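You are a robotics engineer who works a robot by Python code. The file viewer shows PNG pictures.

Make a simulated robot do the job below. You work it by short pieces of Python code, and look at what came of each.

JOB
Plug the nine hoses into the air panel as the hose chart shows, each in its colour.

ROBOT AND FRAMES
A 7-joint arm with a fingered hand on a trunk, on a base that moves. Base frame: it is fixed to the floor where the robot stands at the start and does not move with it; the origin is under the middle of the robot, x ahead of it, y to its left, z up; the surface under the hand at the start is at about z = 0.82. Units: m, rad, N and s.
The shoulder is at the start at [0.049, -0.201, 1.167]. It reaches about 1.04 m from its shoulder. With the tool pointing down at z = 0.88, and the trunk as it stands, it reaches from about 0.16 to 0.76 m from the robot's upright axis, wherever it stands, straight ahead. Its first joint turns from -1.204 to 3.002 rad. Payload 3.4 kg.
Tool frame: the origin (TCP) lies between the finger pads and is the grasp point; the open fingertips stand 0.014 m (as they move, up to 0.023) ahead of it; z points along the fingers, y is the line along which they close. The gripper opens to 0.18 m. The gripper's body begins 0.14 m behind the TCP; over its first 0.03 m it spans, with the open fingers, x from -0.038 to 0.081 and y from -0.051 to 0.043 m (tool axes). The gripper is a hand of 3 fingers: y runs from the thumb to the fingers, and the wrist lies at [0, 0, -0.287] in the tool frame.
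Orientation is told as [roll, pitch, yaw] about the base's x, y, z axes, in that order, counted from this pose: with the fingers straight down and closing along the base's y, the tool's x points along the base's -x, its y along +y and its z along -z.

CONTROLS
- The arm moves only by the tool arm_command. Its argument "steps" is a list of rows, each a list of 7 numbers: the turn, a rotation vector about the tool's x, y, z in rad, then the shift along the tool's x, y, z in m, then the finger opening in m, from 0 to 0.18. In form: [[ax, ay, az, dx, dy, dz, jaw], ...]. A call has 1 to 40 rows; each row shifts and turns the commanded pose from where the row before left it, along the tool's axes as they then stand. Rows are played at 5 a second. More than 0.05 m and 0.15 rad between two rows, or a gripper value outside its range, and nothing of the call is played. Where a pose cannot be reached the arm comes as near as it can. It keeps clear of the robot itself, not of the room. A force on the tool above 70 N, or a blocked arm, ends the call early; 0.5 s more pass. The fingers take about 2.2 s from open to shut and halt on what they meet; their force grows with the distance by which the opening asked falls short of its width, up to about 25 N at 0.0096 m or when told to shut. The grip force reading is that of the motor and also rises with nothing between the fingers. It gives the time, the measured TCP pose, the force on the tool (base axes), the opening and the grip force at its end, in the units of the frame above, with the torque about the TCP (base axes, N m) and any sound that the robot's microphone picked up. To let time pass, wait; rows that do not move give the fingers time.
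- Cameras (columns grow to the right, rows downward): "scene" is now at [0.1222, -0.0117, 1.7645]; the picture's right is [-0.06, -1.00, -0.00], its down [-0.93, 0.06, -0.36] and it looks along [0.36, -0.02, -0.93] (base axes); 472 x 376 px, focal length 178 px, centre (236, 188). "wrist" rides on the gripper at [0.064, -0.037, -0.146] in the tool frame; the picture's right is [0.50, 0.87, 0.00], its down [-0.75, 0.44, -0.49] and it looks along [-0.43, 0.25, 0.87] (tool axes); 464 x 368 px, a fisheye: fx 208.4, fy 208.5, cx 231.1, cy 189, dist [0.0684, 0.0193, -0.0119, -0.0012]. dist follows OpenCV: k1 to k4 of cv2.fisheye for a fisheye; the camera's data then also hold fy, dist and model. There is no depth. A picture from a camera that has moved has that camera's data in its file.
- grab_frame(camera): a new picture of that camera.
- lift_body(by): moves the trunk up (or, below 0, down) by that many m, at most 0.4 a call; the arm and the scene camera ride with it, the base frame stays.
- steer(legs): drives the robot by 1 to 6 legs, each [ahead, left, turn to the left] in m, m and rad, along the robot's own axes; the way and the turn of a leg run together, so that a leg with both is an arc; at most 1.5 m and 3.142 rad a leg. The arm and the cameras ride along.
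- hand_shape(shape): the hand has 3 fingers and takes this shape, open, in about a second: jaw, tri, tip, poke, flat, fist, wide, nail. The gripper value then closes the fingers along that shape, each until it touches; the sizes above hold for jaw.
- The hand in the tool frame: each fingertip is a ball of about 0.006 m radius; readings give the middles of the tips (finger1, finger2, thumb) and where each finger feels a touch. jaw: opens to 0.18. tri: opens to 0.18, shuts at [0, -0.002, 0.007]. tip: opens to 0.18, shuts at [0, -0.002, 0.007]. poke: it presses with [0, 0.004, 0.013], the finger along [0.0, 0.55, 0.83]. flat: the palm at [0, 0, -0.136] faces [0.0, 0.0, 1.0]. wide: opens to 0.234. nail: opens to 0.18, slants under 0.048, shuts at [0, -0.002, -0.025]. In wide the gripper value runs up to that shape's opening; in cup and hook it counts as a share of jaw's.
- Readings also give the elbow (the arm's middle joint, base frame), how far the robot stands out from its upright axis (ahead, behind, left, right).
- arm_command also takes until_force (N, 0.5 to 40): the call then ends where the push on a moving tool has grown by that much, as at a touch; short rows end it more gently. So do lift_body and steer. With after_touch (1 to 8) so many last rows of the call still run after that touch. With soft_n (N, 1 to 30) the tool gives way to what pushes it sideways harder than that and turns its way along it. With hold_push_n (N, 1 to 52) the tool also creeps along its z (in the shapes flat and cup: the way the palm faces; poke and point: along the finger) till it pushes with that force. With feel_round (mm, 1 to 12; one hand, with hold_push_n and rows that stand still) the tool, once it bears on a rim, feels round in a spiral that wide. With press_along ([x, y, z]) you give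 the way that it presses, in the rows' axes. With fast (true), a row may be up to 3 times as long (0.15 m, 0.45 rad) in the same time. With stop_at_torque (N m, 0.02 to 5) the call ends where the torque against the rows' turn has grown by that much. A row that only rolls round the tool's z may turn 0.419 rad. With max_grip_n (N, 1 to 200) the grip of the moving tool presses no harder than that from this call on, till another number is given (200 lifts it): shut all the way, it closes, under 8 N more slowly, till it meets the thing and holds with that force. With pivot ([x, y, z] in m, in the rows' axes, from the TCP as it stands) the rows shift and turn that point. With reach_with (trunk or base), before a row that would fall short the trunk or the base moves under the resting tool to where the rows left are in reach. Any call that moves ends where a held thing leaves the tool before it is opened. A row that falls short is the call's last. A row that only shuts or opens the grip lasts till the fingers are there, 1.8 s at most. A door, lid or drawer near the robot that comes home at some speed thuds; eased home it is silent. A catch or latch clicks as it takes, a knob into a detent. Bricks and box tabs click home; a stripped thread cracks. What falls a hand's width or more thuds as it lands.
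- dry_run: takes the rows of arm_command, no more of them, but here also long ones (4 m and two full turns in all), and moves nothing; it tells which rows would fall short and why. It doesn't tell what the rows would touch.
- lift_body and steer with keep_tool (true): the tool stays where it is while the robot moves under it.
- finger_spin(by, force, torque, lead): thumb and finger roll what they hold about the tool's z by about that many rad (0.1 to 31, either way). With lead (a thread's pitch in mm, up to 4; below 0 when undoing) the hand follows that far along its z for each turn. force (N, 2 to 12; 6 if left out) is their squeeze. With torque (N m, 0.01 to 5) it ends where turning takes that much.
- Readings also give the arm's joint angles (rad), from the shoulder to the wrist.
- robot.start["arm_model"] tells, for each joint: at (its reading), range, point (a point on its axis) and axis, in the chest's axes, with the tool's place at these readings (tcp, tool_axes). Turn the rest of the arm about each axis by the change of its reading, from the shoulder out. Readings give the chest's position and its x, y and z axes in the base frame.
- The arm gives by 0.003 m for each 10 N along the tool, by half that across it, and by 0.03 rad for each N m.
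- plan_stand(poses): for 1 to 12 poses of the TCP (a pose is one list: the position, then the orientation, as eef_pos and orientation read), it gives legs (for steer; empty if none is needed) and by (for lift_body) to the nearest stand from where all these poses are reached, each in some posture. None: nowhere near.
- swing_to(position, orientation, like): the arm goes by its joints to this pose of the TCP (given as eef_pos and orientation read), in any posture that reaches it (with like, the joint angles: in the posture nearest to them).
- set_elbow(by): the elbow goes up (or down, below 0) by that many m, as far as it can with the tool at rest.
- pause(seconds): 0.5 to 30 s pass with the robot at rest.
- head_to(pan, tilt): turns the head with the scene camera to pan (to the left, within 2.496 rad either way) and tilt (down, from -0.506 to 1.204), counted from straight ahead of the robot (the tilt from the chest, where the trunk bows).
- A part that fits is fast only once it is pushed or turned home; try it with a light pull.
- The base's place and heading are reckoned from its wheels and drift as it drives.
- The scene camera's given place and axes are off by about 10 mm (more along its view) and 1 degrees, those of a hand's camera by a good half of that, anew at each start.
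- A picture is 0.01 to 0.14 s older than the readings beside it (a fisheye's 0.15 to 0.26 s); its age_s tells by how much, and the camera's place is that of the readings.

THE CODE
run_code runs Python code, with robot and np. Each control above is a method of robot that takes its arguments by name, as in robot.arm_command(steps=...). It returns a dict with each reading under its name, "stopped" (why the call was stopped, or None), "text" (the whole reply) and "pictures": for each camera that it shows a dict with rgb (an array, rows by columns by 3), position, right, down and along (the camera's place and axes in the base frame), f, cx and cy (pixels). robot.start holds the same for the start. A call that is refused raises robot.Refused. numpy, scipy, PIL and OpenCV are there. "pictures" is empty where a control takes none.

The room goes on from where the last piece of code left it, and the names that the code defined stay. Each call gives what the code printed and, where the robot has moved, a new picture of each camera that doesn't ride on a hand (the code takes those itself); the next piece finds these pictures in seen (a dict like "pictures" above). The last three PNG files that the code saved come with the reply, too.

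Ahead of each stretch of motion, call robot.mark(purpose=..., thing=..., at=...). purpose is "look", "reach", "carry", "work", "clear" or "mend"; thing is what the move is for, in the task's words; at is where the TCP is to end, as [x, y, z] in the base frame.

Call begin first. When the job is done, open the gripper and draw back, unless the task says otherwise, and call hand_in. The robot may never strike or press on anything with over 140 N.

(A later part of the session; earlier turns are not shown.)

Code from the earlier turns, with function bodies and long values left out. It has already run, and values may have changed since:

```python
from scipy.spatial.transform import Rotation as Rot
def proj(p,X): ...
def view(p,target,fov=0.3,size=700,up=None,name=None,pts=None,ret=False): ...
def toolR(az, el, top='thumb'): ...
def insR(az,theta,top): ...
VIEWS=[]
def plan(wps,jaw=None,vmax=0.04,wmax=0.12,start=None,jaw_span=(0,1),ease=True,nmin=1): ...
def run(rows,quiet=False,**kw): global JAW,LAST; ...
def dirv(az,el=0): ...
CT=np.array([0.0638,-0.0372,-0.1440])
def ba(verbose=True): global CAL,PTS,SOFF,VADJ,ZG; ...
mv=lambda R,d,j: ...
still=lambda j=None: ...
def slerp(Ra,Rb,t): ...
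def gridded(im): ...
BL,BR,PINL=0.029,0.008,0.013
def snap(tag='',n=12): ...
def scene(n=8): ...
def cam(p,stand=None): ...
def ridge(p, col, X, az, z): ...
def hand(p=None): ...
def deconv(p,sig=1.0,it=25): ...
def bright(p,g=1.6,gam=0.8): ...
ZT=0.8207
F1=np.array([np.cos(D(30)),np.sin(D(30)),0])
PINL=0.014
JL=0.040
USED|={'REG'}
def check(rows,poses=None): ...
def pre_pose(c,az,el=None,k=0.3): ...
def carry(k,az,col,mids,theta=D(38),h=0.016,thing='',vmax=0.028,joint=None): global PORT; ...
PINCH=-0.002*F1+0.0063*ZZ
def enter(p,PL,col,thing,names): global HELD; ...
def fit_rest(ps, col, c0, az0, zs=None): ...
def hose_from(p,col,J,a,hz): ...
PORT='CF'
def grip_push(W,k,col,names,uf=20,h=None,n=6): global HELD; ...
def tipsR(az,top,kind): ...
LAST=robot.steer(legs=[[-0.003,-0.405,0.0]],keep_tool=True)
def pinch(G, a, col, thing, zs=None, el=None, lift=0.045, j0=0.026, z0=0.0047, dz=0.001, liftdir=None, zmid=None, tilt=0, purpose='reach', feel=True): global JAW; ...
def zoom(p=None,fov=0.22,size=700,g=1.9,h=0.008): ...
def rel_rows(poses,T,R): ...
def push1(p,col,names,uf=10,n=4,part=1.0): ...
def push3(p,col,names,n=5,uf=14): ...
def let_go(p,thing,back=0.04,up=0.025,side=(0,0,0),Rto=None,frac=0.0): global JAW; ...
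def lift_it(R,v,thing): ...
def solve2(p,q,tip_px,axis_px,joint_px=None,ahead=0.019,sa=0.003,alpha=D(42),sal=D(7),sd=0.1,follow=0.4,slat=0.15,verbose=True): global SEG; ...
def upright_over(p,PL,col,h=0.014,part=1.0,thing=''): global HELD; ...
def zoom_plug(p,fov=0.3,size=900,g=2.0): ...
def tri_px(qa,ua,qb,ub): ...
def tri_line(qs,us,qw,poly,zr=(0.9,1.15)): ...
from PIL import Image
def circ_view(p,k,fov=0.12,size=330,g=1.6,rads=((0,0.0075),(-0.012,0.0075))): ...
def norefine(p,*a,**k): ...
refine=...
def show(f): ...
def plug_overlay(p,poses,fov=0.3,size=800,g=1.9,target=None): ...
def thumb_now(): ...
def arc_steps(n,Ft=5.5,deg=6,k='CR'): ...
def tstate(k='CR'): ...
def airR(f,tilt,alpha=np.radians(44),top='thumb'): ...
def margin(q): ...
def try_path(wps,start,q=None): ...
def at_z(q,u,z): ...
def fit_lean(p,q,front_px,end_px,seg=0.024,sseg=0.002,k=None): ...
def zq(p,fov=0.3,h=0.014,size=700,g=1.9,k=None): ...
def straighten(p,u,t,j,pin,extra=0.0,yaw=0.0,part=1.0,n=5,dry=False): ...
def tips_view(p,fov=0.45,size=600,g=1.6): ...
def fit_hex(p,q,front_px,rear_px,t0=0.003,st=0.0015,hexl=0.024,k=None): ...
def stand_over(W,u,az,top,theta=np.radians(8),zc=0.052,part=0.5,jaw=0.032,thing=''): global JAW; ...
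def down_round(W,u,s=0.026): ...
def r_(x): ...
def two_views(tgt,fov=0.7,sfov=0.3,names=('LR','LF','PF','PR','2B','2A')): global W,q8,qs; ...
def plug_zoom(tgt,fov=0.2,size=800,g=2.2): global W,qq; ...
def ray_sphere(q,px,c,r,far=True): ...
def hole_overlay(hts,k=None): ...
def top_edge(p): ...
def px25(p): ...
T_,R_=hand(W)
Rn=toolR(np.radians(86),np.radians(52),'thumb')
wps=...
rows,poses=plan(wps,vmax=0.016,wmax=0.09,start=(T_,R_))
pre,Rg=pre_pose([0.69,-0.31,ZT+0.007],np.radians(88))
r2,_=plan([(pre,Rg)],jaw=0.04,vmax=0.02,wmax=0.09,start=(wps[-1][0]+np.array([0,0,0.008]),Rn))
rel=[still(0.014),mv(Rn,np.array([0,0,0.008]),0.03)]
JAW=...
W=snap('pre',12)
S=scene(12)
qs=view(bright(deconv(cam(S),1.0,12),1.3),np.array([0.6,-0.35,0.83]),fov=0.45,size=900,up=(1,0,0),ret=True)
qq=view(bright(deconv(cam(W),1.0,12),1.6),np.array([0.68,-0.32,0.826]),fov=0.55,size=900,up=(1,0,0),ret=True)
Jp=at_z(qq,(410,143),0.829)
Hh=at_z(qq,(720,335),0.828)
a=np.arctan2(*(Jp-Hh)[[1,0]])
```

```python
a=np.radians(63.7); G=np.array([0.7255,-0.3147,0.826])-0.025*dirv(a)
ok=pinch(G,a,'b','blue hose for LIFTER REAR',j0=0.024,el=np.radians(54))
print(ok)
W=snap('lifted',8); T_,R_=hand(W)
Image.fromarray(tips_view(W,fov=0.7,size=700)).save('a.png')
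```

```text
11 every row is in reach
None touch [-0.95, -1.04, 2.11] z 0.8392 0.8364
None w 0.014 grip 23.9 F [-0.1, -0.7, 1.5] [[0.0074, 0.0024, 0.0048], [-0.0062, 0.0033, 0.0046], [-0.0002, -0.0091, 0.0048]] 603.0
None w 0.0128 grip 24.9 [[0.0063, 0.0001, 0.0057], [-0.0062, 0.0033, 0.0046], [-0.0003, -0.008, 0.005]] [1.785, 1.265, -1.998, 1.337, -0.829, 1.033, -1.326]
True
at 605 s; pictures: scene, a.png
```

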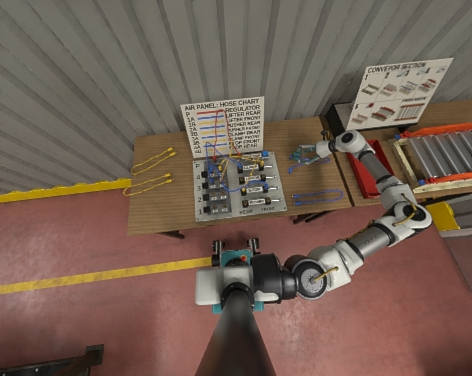

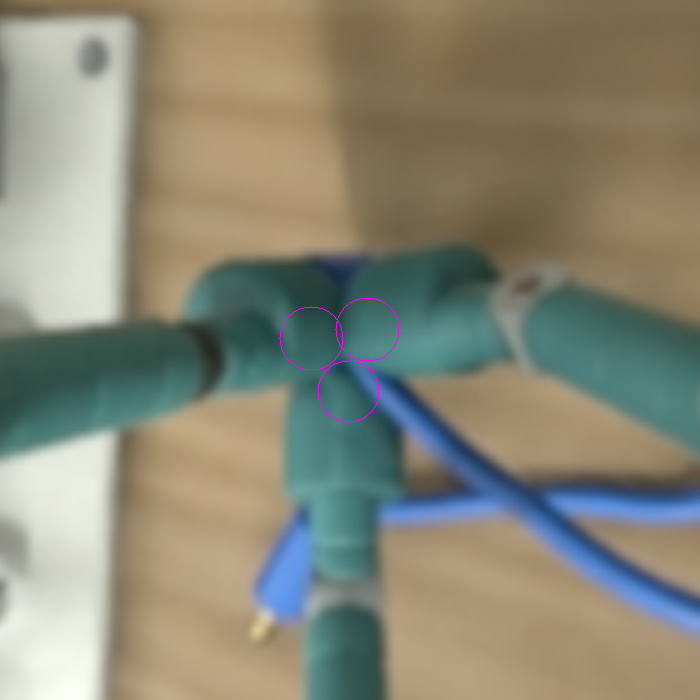

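```python
J0=F1*0.0155+np.array([0,0,0.025])
W_=carry('LR',np.radians(-62),'b',[(0.695,-0.325,0.965,0.14),(0.662,-0.24,1.075,0.5),(0.625,-0.115,1.105,0.85),(0.598,-0.022,1.06,1.0)],theta=np.radians(43),thing='blue hose to LIFTER REAR')
HELD=None
qz=zoom_plug(W_)
```

```text
24 every row is in reach | model: end [ 2.2   0.04 -2.09  1.71 -1.48  1.69 -0.58] err 0.0000
None w 0.0124 grip 24.9 F [0.06, -0.12, -0.48]
ports ['1B', '2B', 'LR', 'PF'] adj [ 0.2  0.2 -0.6 -1.1 -1.2 -0.8] rms px 0.27
hole [279. 269.] expected ball [379. 378.] joint [676. 680.]
at 611 s; pictures: scene, s.png, z.png
```

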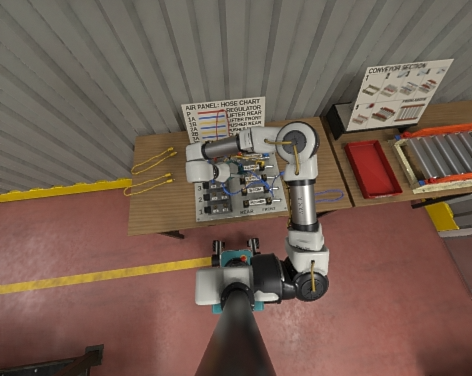

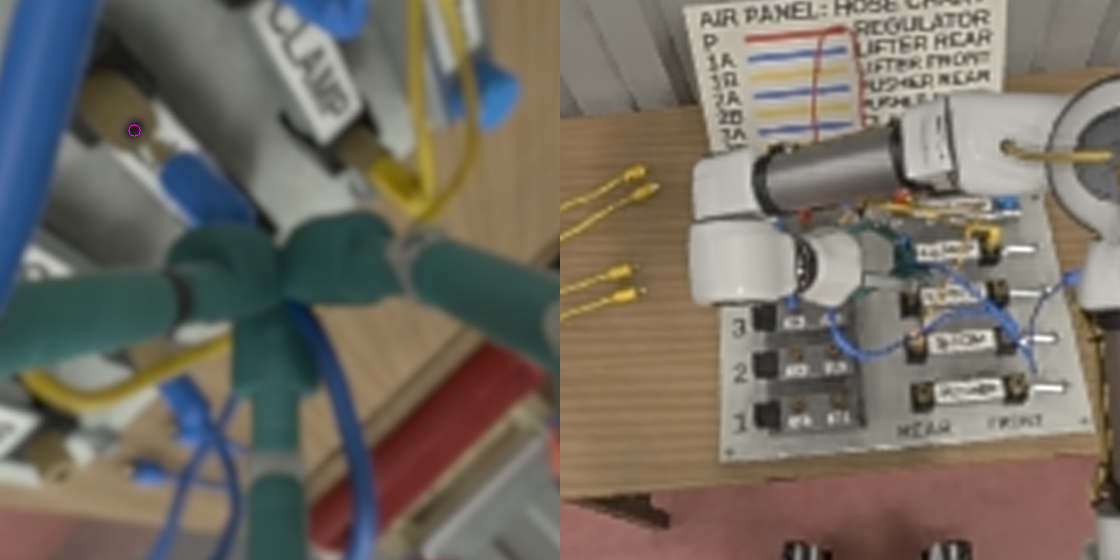

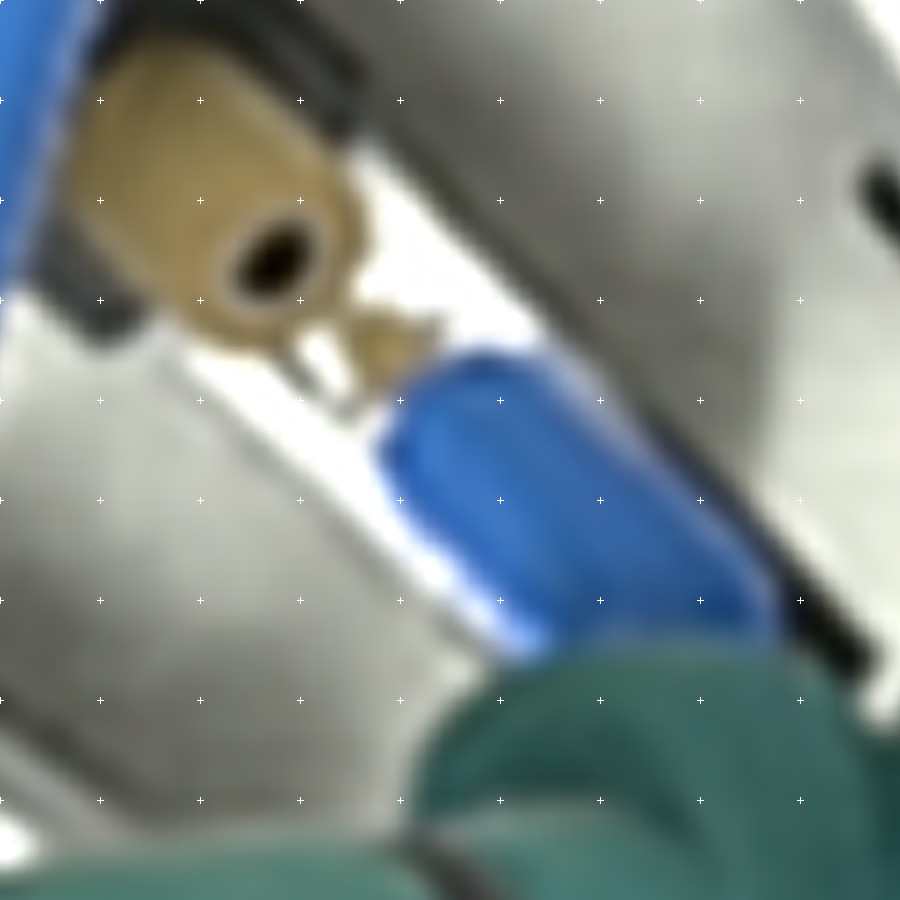

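```python
PL=solve2(W_,qz,(385,357),(658,629),ahead=0.0255,follow=0.3)
NM=['1B','2B','PR']
W=enter(W_,PL,'b','blue hose into LIFTER REAR',NM)
q5=zoom(W,fov=0.3,h=0.014)
```

```text
seg 25.9 mm alpha 42 lat 0.05 seg dir [ 0.05  0.01 -1.  ] dir [-0.003  0.016 -1.   ] tip-port [ 0.9  2.3 14.9] sd [0.4 2.9 2.7] cost 0.2
None [0.14, -0.17, 0.68] 0.0123 25.5
if rigid: tip-port [-0.3 -0.8 -4. ]
hole px [270. 269.] per mm x,y,z [[8.0, -7.2], [-4.8, -5.8], [5.5, 5.6]]
at 613 s; pictures: scene, a.png, z.png
```

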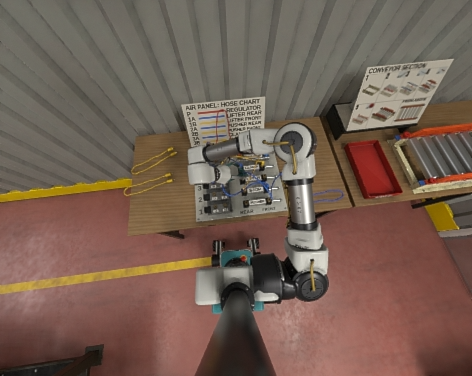

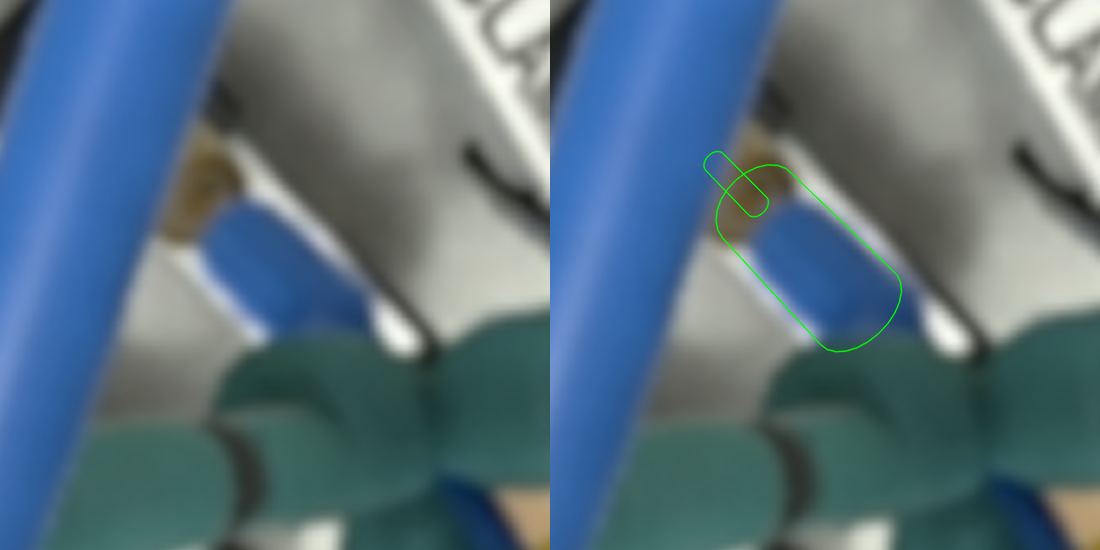

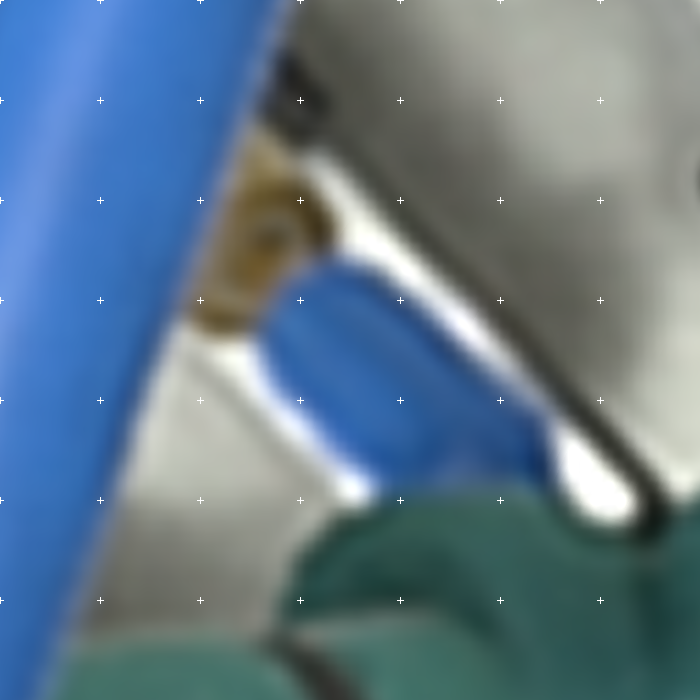

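```python
def line_push(W,u,t,j,pin,depth=0.009,n=3,uf=8):
    T_,R_=hand(W); P=PTS[PORT]
    s=(j-pin)/np.linalg.norm(j-pin)
    axv=np.cross(s,[0,0,-1.]); 
    poses=[]
    for i in range(1,n+1):
        f=i/n; M=Rot.from_rotvec(axv*f).as_matrix()
        ji=j+(np.array([P[0],P[1],j[2]])-j)*f-np.array([0,0,0.001*f])
        poses.append((ji+M@(T_-j),M@R_))
    rows=rel_rows(poses,T_,R_)+[mv(poses[-1][1],np.array([0,0,-0.002]),JAW)]*int(round(depth/0.002))
    if not check(rows): return W
    run(rows+[still(),still()],quiet=True,until_force=uf); print(LAST['stopped'],LAST.get('mean force'),LAST['gripper_width'],LAST['grasp_force'],'HEARD',LAST.get('heard'))
    if LAST.get('heard')=='snap': USED.add(PORT)
    W=snap(PORT+' push',12); refine(W,NM); T_,R_=hand(W)
    print('pinch-port',((T_+R_@PINCH-P)*1000).round(1),LAST['fingertips'])
    return W
u,t,j,pin=fit_hex(W,q5,(312,312),(465,462))
j=pin+(j-pin)+np.array([0.0004,0,0])
W=line_push(W,u,t,j,pin,depth=0.010)
q5=zoom(W,fov=0.3,h=0.014)
```

```text
u [0.   0.07 1.  ] lean 4 pin in 4.7 joint-port [ 0.1  2.6 35.2] seg [  1.6   4.1 -26.6] len 27.0 cost 2.8
8 every row is in reach
None [0.1, 0.24, 4.06] 0.0118 24.9 HEARD None
ports ['PR'] adj [ 0.2 -0.1 -0.2  0.1 -0.2  0.2] rms px 0.03
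pinch-port [ 0.3  0.9 52.9] [[0.0066, 0.0047, 0.005], [-0.0063, 0.0029, 0.0056], [0.0, -0.0021, 0.0017]]
hole px [265. 245.] per mm x,y,z [[8.8, -7.1], [-4.0, -5.1], [5.9, 7.3]]
at 616 s; pictures: scene, z.png
```

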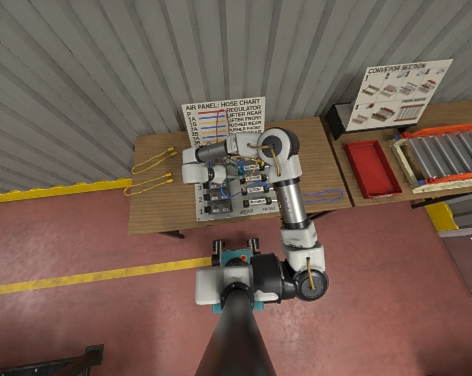

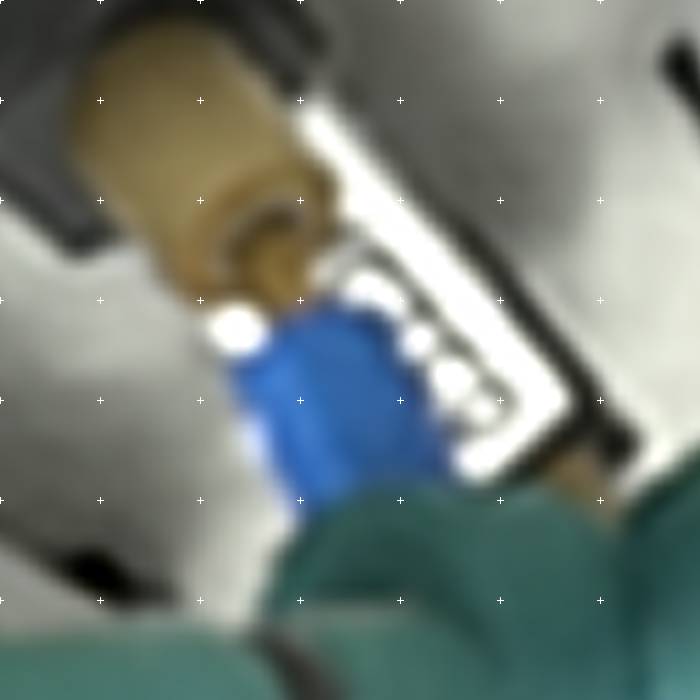

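```python
T_,R_=hand(W)
Rn=insR(np.radians(-62),np.radians(42),'thumb')
pn=PTS['LR']+np.array([0,0.001,0.0655])-Rn@PINCH
robot.mark(purpose='mend',thing='blue hose into LIFTER REAR',at=[float(x) for x in pn])
run([mv(R_,np.array([0,0,0.002]),JAW)]+[still()]*3,quiet=True,max_grip_n=2.0)
print(LAST['stopped'],LAST.get('mean force'),LAST['gripper_width'],LAST['grasp_force'],LAST['fingertips'])
if not LAST['stopped']:
    rows,poses=plan([(pn,Rn)],vmax=0.003,wmax=0.04,start=(T_+np.array([0,0,0.001]),R_))
    run(rows+[still()]*3,quiet=True)
    print(LAST['stopped'],LAST.get('mean force'),LAST['gripper_width'],LAST['grasp_force'],LAST['fingertips'])
W=snap('LR straight',12); refine(W,NM)
q5=zoom(W,fov=0.36,h=0.022,size=800)
T_,R_=hand(W); pin=T_+R_@PINCH; print(((pin-PTS['LR'])*1000).round(1),proj(q5,pin))
```

```text
None [0.57, 0.9, 2.36] 0.0083 2.4 [[0.0088, 0.0042, 0.0071], [-0.007, 0.0041, 0.0059], [-0.0007, -0.0053, 0.0052]]
None [0.03, 0.11, -0.12] 0.0084 2.9 [[0.0088, 0.0042, 0.0071], [-0.0089, 0.0043, 0.0065], [0.0007, -0.0074, 0.0068]]
ports ['2B'] adj [-0.4  0.   0.1 -0.   0.3 -0.1] rms px 0.02
hole px [282. 278.] per mm x,y,z [[7.5, -6.8], [-4.7, -5.4], [5.0, 5.2]]
[-0.4 -0.4 63.6] [672.80326925 689.68849506]
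at 621 s; pictures: scene, z.png
```

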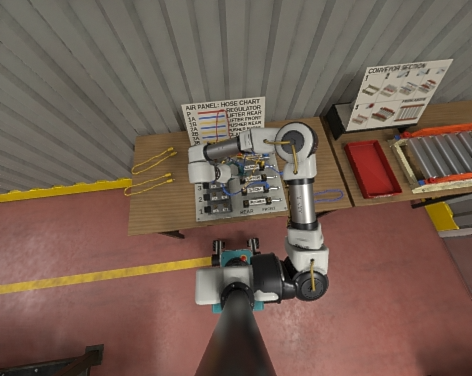

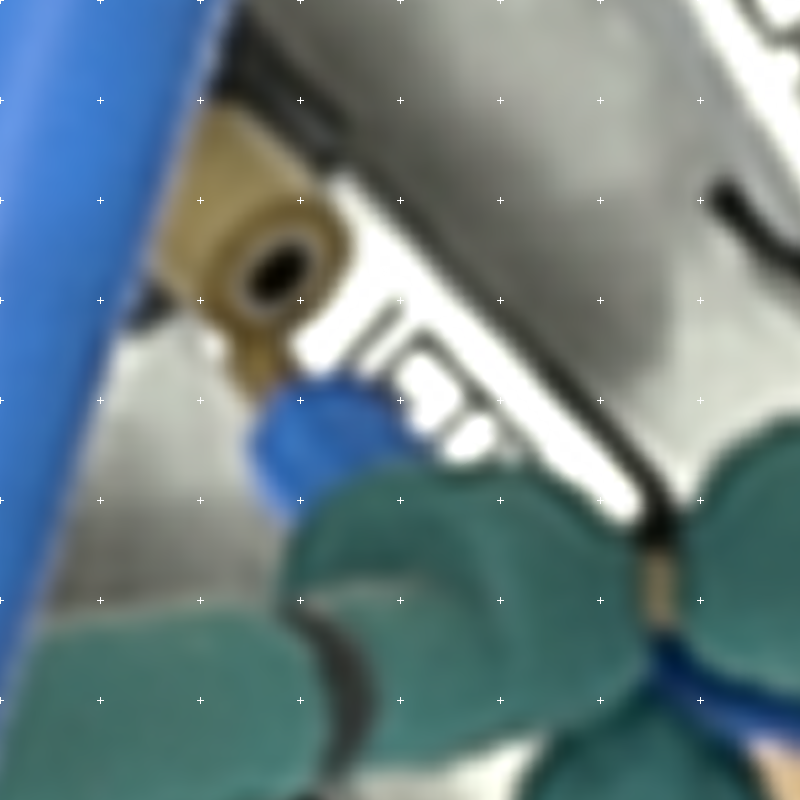

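```python
run([mv(R_,np.array([0.002,0.002,0.005]),JAW),mv(R_,np.array([0.002,0.002,0.005]),JAW),mv(R_,np.array([0.001,0.001,0.003]),JAW)],quiet=True)
run([still()]*5,quiet=True,max_grip_n=200)
print(LAST['stopped'],LAST.get('mean force'),LAST['gripper_width'],LAST['grasp_force'],LAST['fingertips'])
W_=snap('over LR',16); refine(W_,['LR','PR','2B','1B'])
HELD=None
qz=zoom_plug(W_)
Image.fromarray(np.clip(np.asarray(bright(W_,1.4)['rgb']),0,255).astype(np.uint8)).resize((1160,920),Image.LANCZOS).save('w.png')
```

```text
None [0.1, 0.09, -0.3] 0.0068 24.7 [[0.0062, 0.0016, 0.005], [-0.0063, 0.0026, 0.0062], [0.0001, -0.0046, 0.005]]
ports ['LR', 'PR', '2B', '1B'] adj [-0.2 -0.1  0.2 -0.9 -0.7 -0.6] rms px 0.19
hole [281. 366.] expected ball [380. 378.] joint [673. 678.]
at 623 s; pictures: scene, z.png, w.png
```

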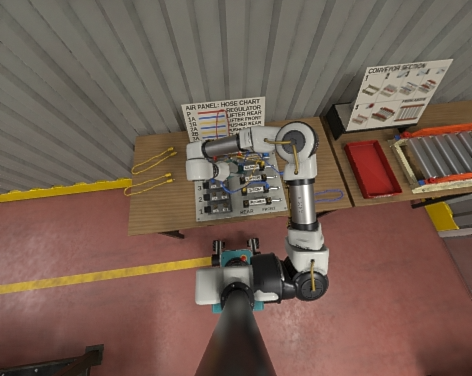

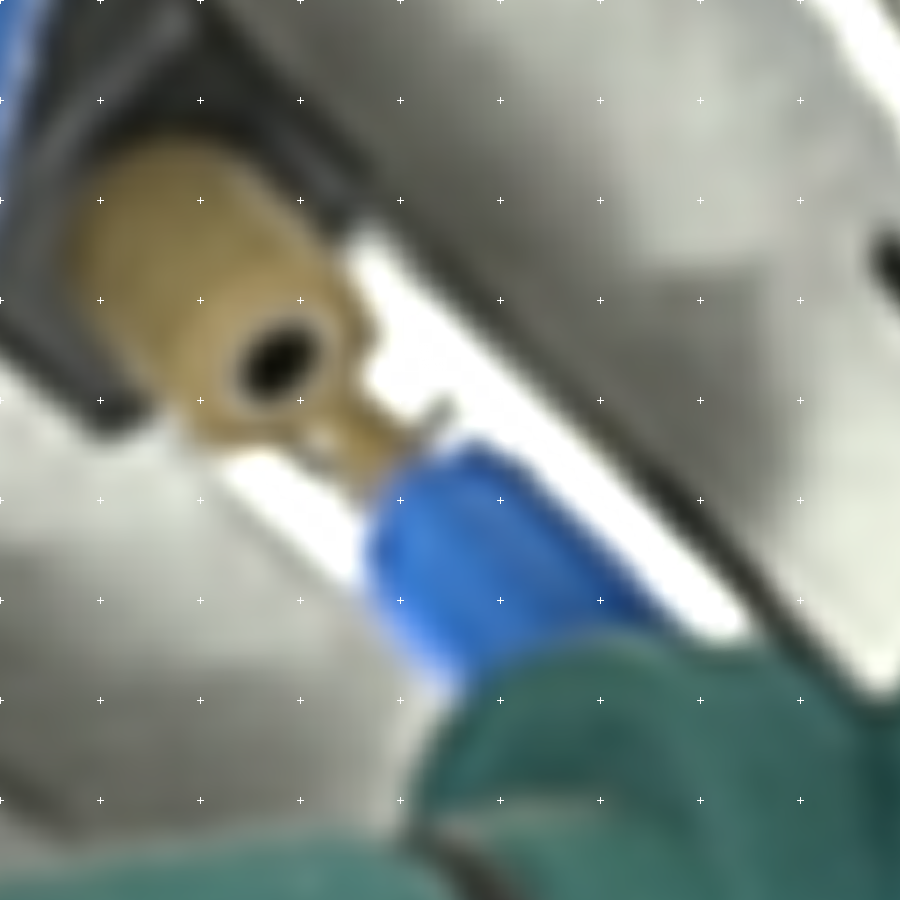

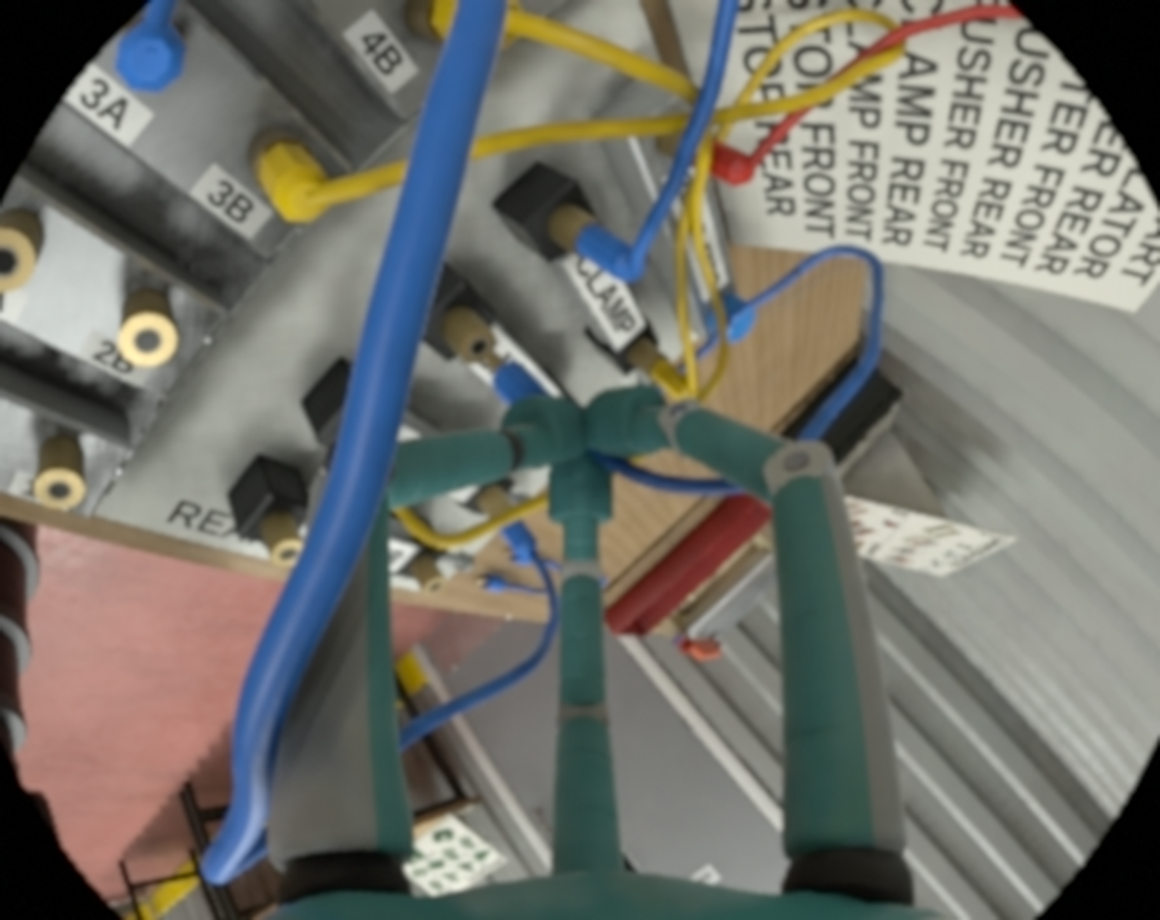

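```python
PL=solve2(W_,qz,(352,436),(575,668),ahead=0.0255,follow=0.1,slat=0.3)
T_,R_=hand(W_)
Jn=PL[0]-PL[1]*(JL-PINL-BL/2); jT=R_.T@(Jn-T_); print(jT,PINCH)
for hd in (-15,-25,-35):
    Rn=insR(np.radians(hd),np.radians(40),'thumb'); pn=PTS['LR']+np.array([0,0,JL+0.014])-Rn@jT
    rows,poses=plan([(pn,Rn),(pn-[0,0,0.04],insR(np.radians(hd),np.radians(14),'thumb'))],vmax=0.01,wmax=0.1,start=(T_,R_)); print(hd,end=' '); check(rows,poses); print('   cam',(pn+Rn@CT).round(3),'seg',(Rn@(jT-PINCH)*1000).round(1))
```

```text
seg 25.7 mm alpha 43 lat -0.18 seg dir [-0.16 -0.07 -0.99] dir [-0.009 -0.003 -1.   ] tip-port [ 0.2  2.7 11.4] sd [0.4 2.7 2.6] cost 0.4
[-0.00451065 -0.01533428  0.02476735] [3.6739404e-19 2.0000000e-03 6.3000000e-03]
-15 16 every row is in reach | model: end [ 1.97  0.57 -1.82  1.93 -1.6   1.41 -1.54] err 0.0000
   cam [0.495 0.079 1.051] seg [ -2.5  -4.  -25.3]
-25 14 every row is in reach | model: end [ 1.98  0.54 -1.84  1.9  -1.58  1.43 -1.37] err 0.0000
   cam [0.513 0.095 1.051] seg [ -3.2  -3.5 -25.3]
-35 12 every row is in reach | model: end [ 1.99  0.5  -1.86  1.86 -1.55  1.45 -1.21] err 0.0000
   cam [0.535 0.108 1.051] seg [ -3.7  -2.9 -25.3]
at 623 s; pictures: scene
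```

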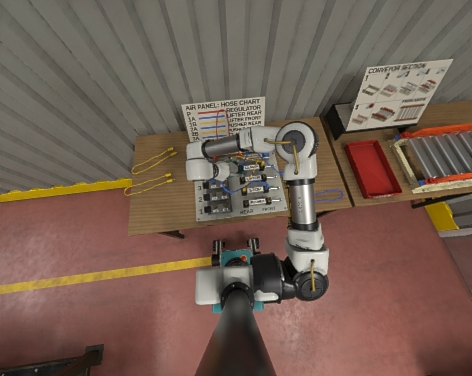

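```python
Rn=insR(np.radians(-15),np.radians(41),'thumb'); pn=PTS['LR']+np.array([0,0,JL+0.013])-Rn@jT
poses=[]; n=9
for i in range(1,n+1):
    f=0.5-0.5*np.cos(np.pi*i/n); Ri=slerp(R_,Rn,f); ji=Jn+(PTS['LR']+np.array([0,0,JL+0.013])-Jn)*f
    poses.append((ji-Ri@jT,Ri))
rows=rel_rows(poses,T_,R_)
if check(rows):
    robot.mark(purpose='carry',thing='blue hose to LIFTER REAR',at=[float(x) for x in pn])
    run(rows+[still()]*3,quiet=True); print(LAST['stopped'],LAST.get('mean force'),LAST['gripper_width'],LAST['grasp_force'],LAST['fingertips'])
W_=snap('over LR',16); refine(W_,['LR','PR','2B','2A','1B'])
HELD=None
qz=zoom_plug(W_)
Image.fromarray(np.clip(np.asarray(bright(W_,1.4)['rgb']),0,255).astype(np.uint8)).resize((1160,920),Image.LANCZOS).save('w.png')
```

```text
9 every row is in reach
None [0.38, 0.0, -0.71] 0.0065 25.3 [[0.0056, 0.0034, 0.0065], [-0.0049, 0.0016, 0.0059], [0.0001, -0.0046, 0.005]]
ports ['PR'] adj [-0.3 -0.1  0.1 -0.1  0.2 -0.1] rms px 0.02
hole [271. 336.] expected ball [383. 379.] joint [665. 676.]
at 625 s; pictures: scene, z.png, w.png
```

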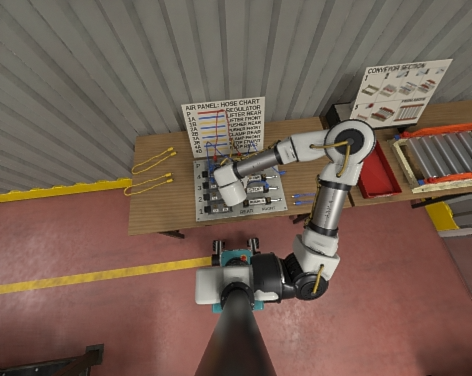

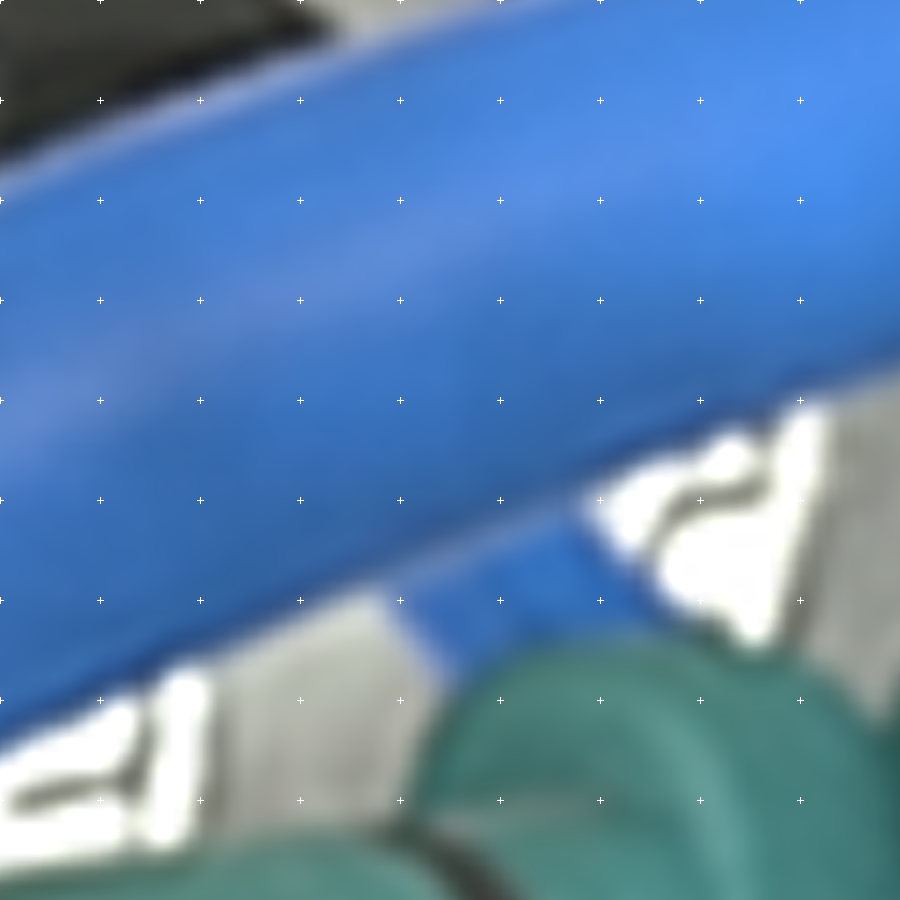

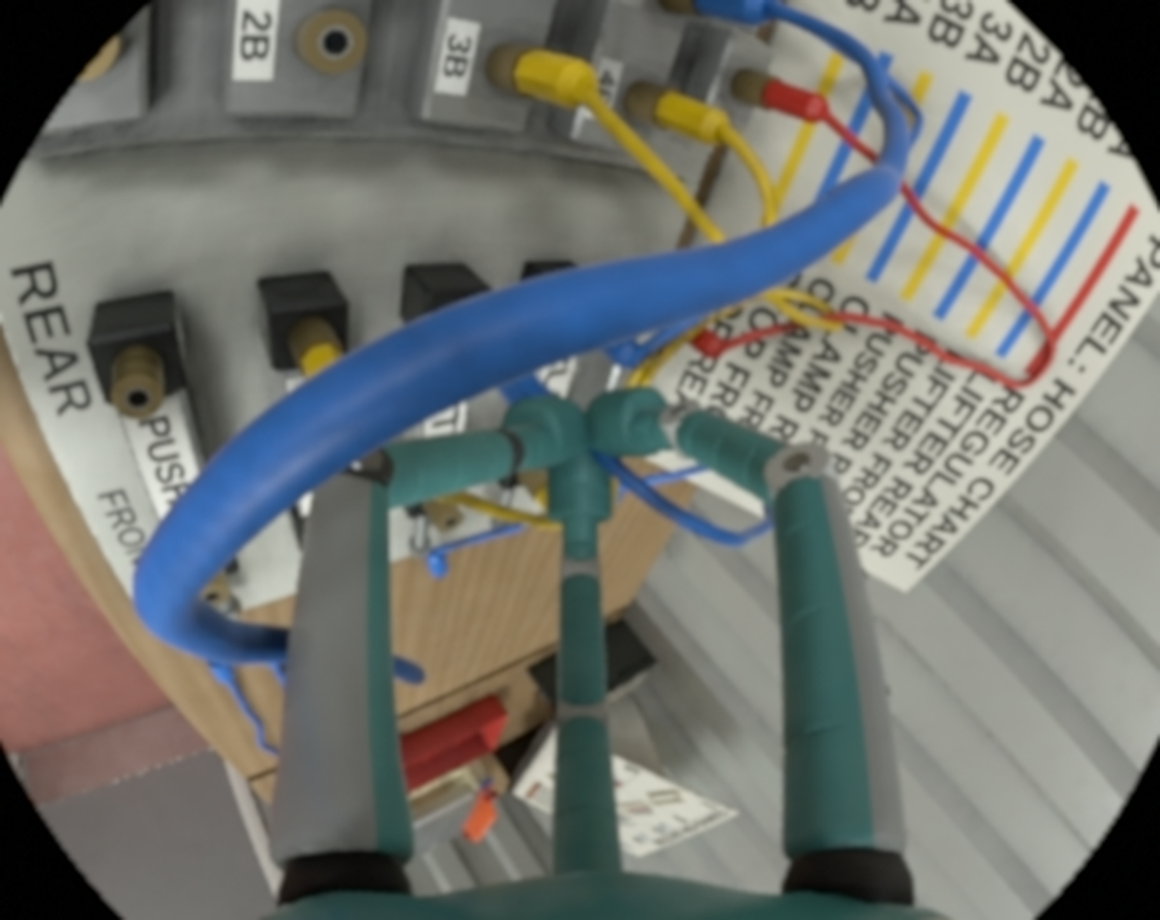

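```python
T_,R_=hand(W_)
jT=np.array([-0.0036,-0.0149,0.0250]); Jn=T_+R_@jT; print(((Jn-PTS['LR'])*1000).round(1))
print(proj(qz,Jn),proj(qz,Jn-[0,0,0.012]))
s=R_@(jT-PINCH); s/=np.linalg.norm(s)
hd=np.radians(-15); want=np.array([0,0,-1.])-0.05*dirv(hd); want/=np.linalg.norm(want)
M=Rot.from_rotvec(np.cross(s,want)).as_matrix(); Rn=M@R_
poses=[]; n=4
for i in range(1,n+1):
    f=i/n; Ri=slerp(R_,Rn,f); ji=Jn+(PTS['LR']+np.array([0,0,JL+0.007])-Jn)*f
    poses.append((ji-Ri@jT,Ri))
rows=rel_rows(poses,T_,R_)+[still(),mv(Rn,np.array([0,0,-0.004]),JAW),mv(Rn,np.array([0,0,-0.004]),JAW),mv(Rn,np.array([0,0,-0.003]),JAW)]
if check(rows):
    robot.mark(purpose='work',thing='blue hose into LIFTER REAR',at=[float(x) for x in PTS['LR']+[0,0,0.045]])
    run(rows+[still()]*2,quiet=True); print(LAST['stopped'],LAST.get('mean force'),LAST['gripper_width'],LAST['grasp_force'],LAST['fingertips'])
NM=['PR','2B','2A']
W=snap('LR enter',12); refine(W,NM)
q5=zoom(W,fov=0.3,h=0.014)
T_,R_=hand(W); print(((T_+R_@PINCH-PTS['LR'])*1000).round(1))
```

```text
[-0.2  1.4 53.6]
[647.0671475  725.29758566] [551.23757431 621.61947433]
8 every row is in reach
None [0.1, 0.05, 0.98] 0.0073 25.2 [[0.0056, 0.0034, 0.0065], [-0.0049, 0.0016, 0.0059], [0.0002, -0.0044, 0.0032]]
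ports ['PR'] adj [ 0.1 -0.   0.  -0.  -0.   0. ] rms px 0.0
hole px [272. 287.] per mm x,y,z [[8.9, -0.9], [1.5, -9.6], [5.3, 4.3]]
[ 1.2 -0.6 61.9]
at 628 s; pictures: scene, z.png
```

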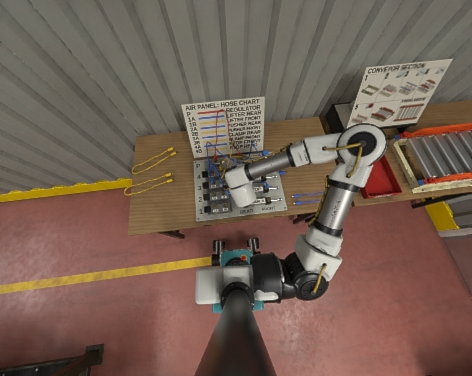

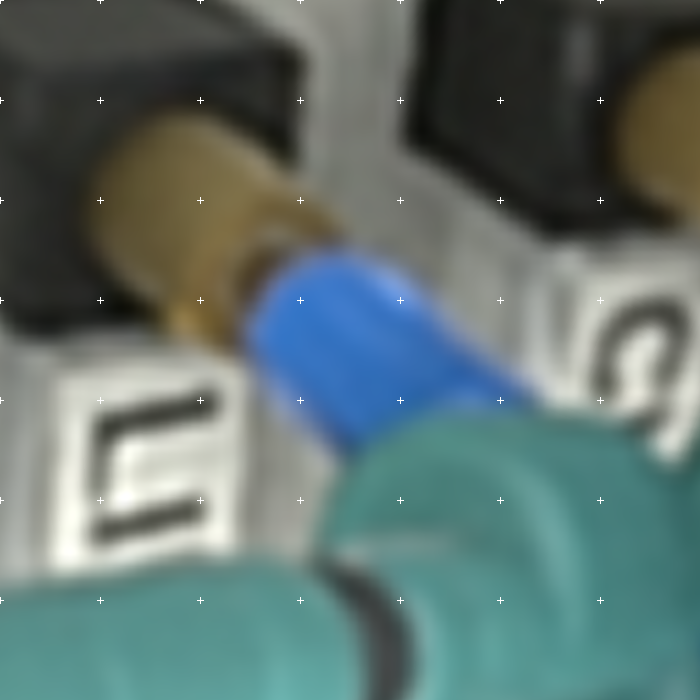

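```python
run([mv(R_,np.array([0.0001,0.0002,-0.002]),JAW)]*5+[still()]*2,quiet=True,until_force=8); print(LAST['stopped'],LAST.get('mean force'),LAST['gripper_width'],LAST['grasp_force'],LAST['fingertips'],LAST.get('heard'))
W=snap('LR push',12); refine(W,NM)
q5=zoom(W,fov=0.3,h=0.014)
T_,R_=hand(W); print(((T_+R_@PINCH-PTS['LR'])*1000).round(1))
```

```text
None [-0.48, 0.63, 6.45] 0.0078 24.9 [[0.0056, 0.0037, 0.0069], [-0.006, 0.0036, 0.0061], [0.0003, -0.0029, 0.0032]] None
ports ['PR'] adj [ 0.1 -0.4  0.2 -0.4 -0.   0.1] rms px 0.03
hole px [267. 283.] per mm x,y,z [[9.0, -1.0], [1.7, -9.7], [5.7, 4.6]]
[ 1.2  0.4 53.3]
at 629 s; pictures: scene, z.png
```

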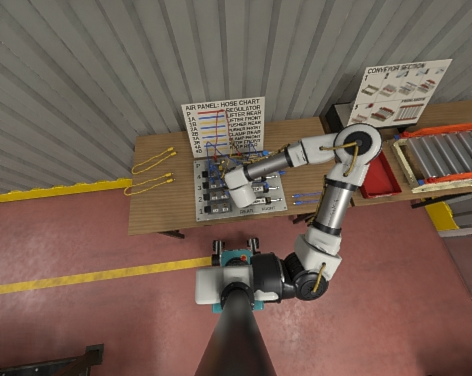

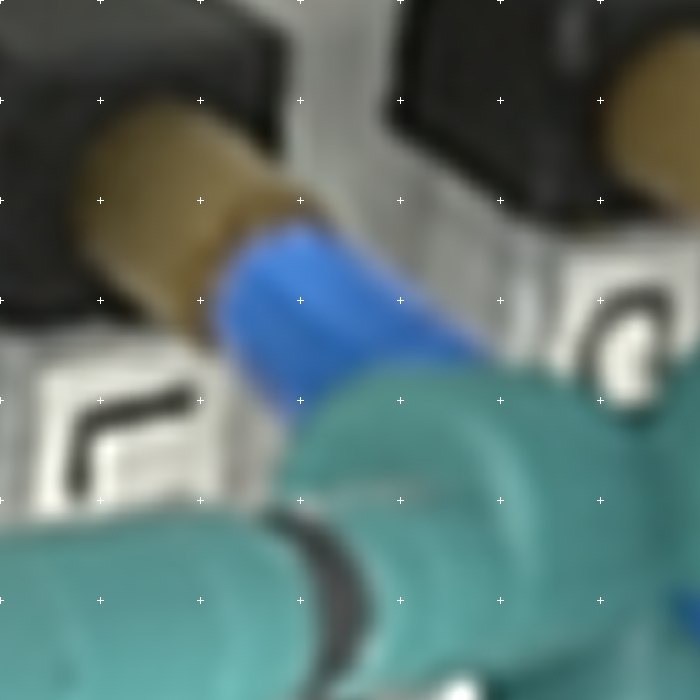

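```python
def stand_push(W,theta=np.radians(15),dz=0.005,n=5):
    T_,R_=hand(W); pw=T_+R_@PINCH; z=R_[:,2]; th=np.arccos(-z[2]); axv=np.cross(z,[0,0,-1.]); axv/=np.linalg.norm(axv)
    P=PTS[PORT]; poses=[]
    for i in range(1,n+1):
        f=i/n; Rn=Rot.from_rotvec(axv*(th-theta)*f).as_matrix()@R_
        pi_=pw+np.array([(P[0]-pw[0])*f,(P[1]-pw[1])*f,-dz*f]); poses.append((pi_-Rn@PINCH,Rn))
    rows=rel_rows(poses,T_,R_)
    if not check(rows): return W
    run(rows+[still(),still()],quiet=True); print(LAST['stopped'],LAST.get('mean force'),LAST['gripper_width'],LAST['grasp_force'],LAST['fingertips'],'HEARD',LAST.get('heard'))
    if LAST.get('heard')=='snap': USED.add(PORT)
    W=snap(PORT+' push',12); refine(W,NM); T_,R_=hand(W); print('pinch-port',((T_+R_@PINCH-P)*1000).round(1))
    return W
W=stand_push(W)
q5=zoom(W,fov=0.3,h=0.014)
```

```text
5 every row is in reach
None [1.22, 0.1, 4.03] 0.0075 24.9 [[0.0049, 0.0047, 0.0072], [-0.006, 0.0036, 0.0061], [0.0004, -0.0028, 0.0032]] HEARD None
ports ['2B'] adj [ 0.4 -1.4 -0.1 -0.8 -0.3  0. ] rms px 0.06
pinch-port [ 3.1 -0.8 48.3]
hole px [318. 287.] per mm x,y,z [[10.1, 0.9], [1.9, -9.6], [2.2, 4.3]]
at 631 s; pictures: scene, z.png
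```

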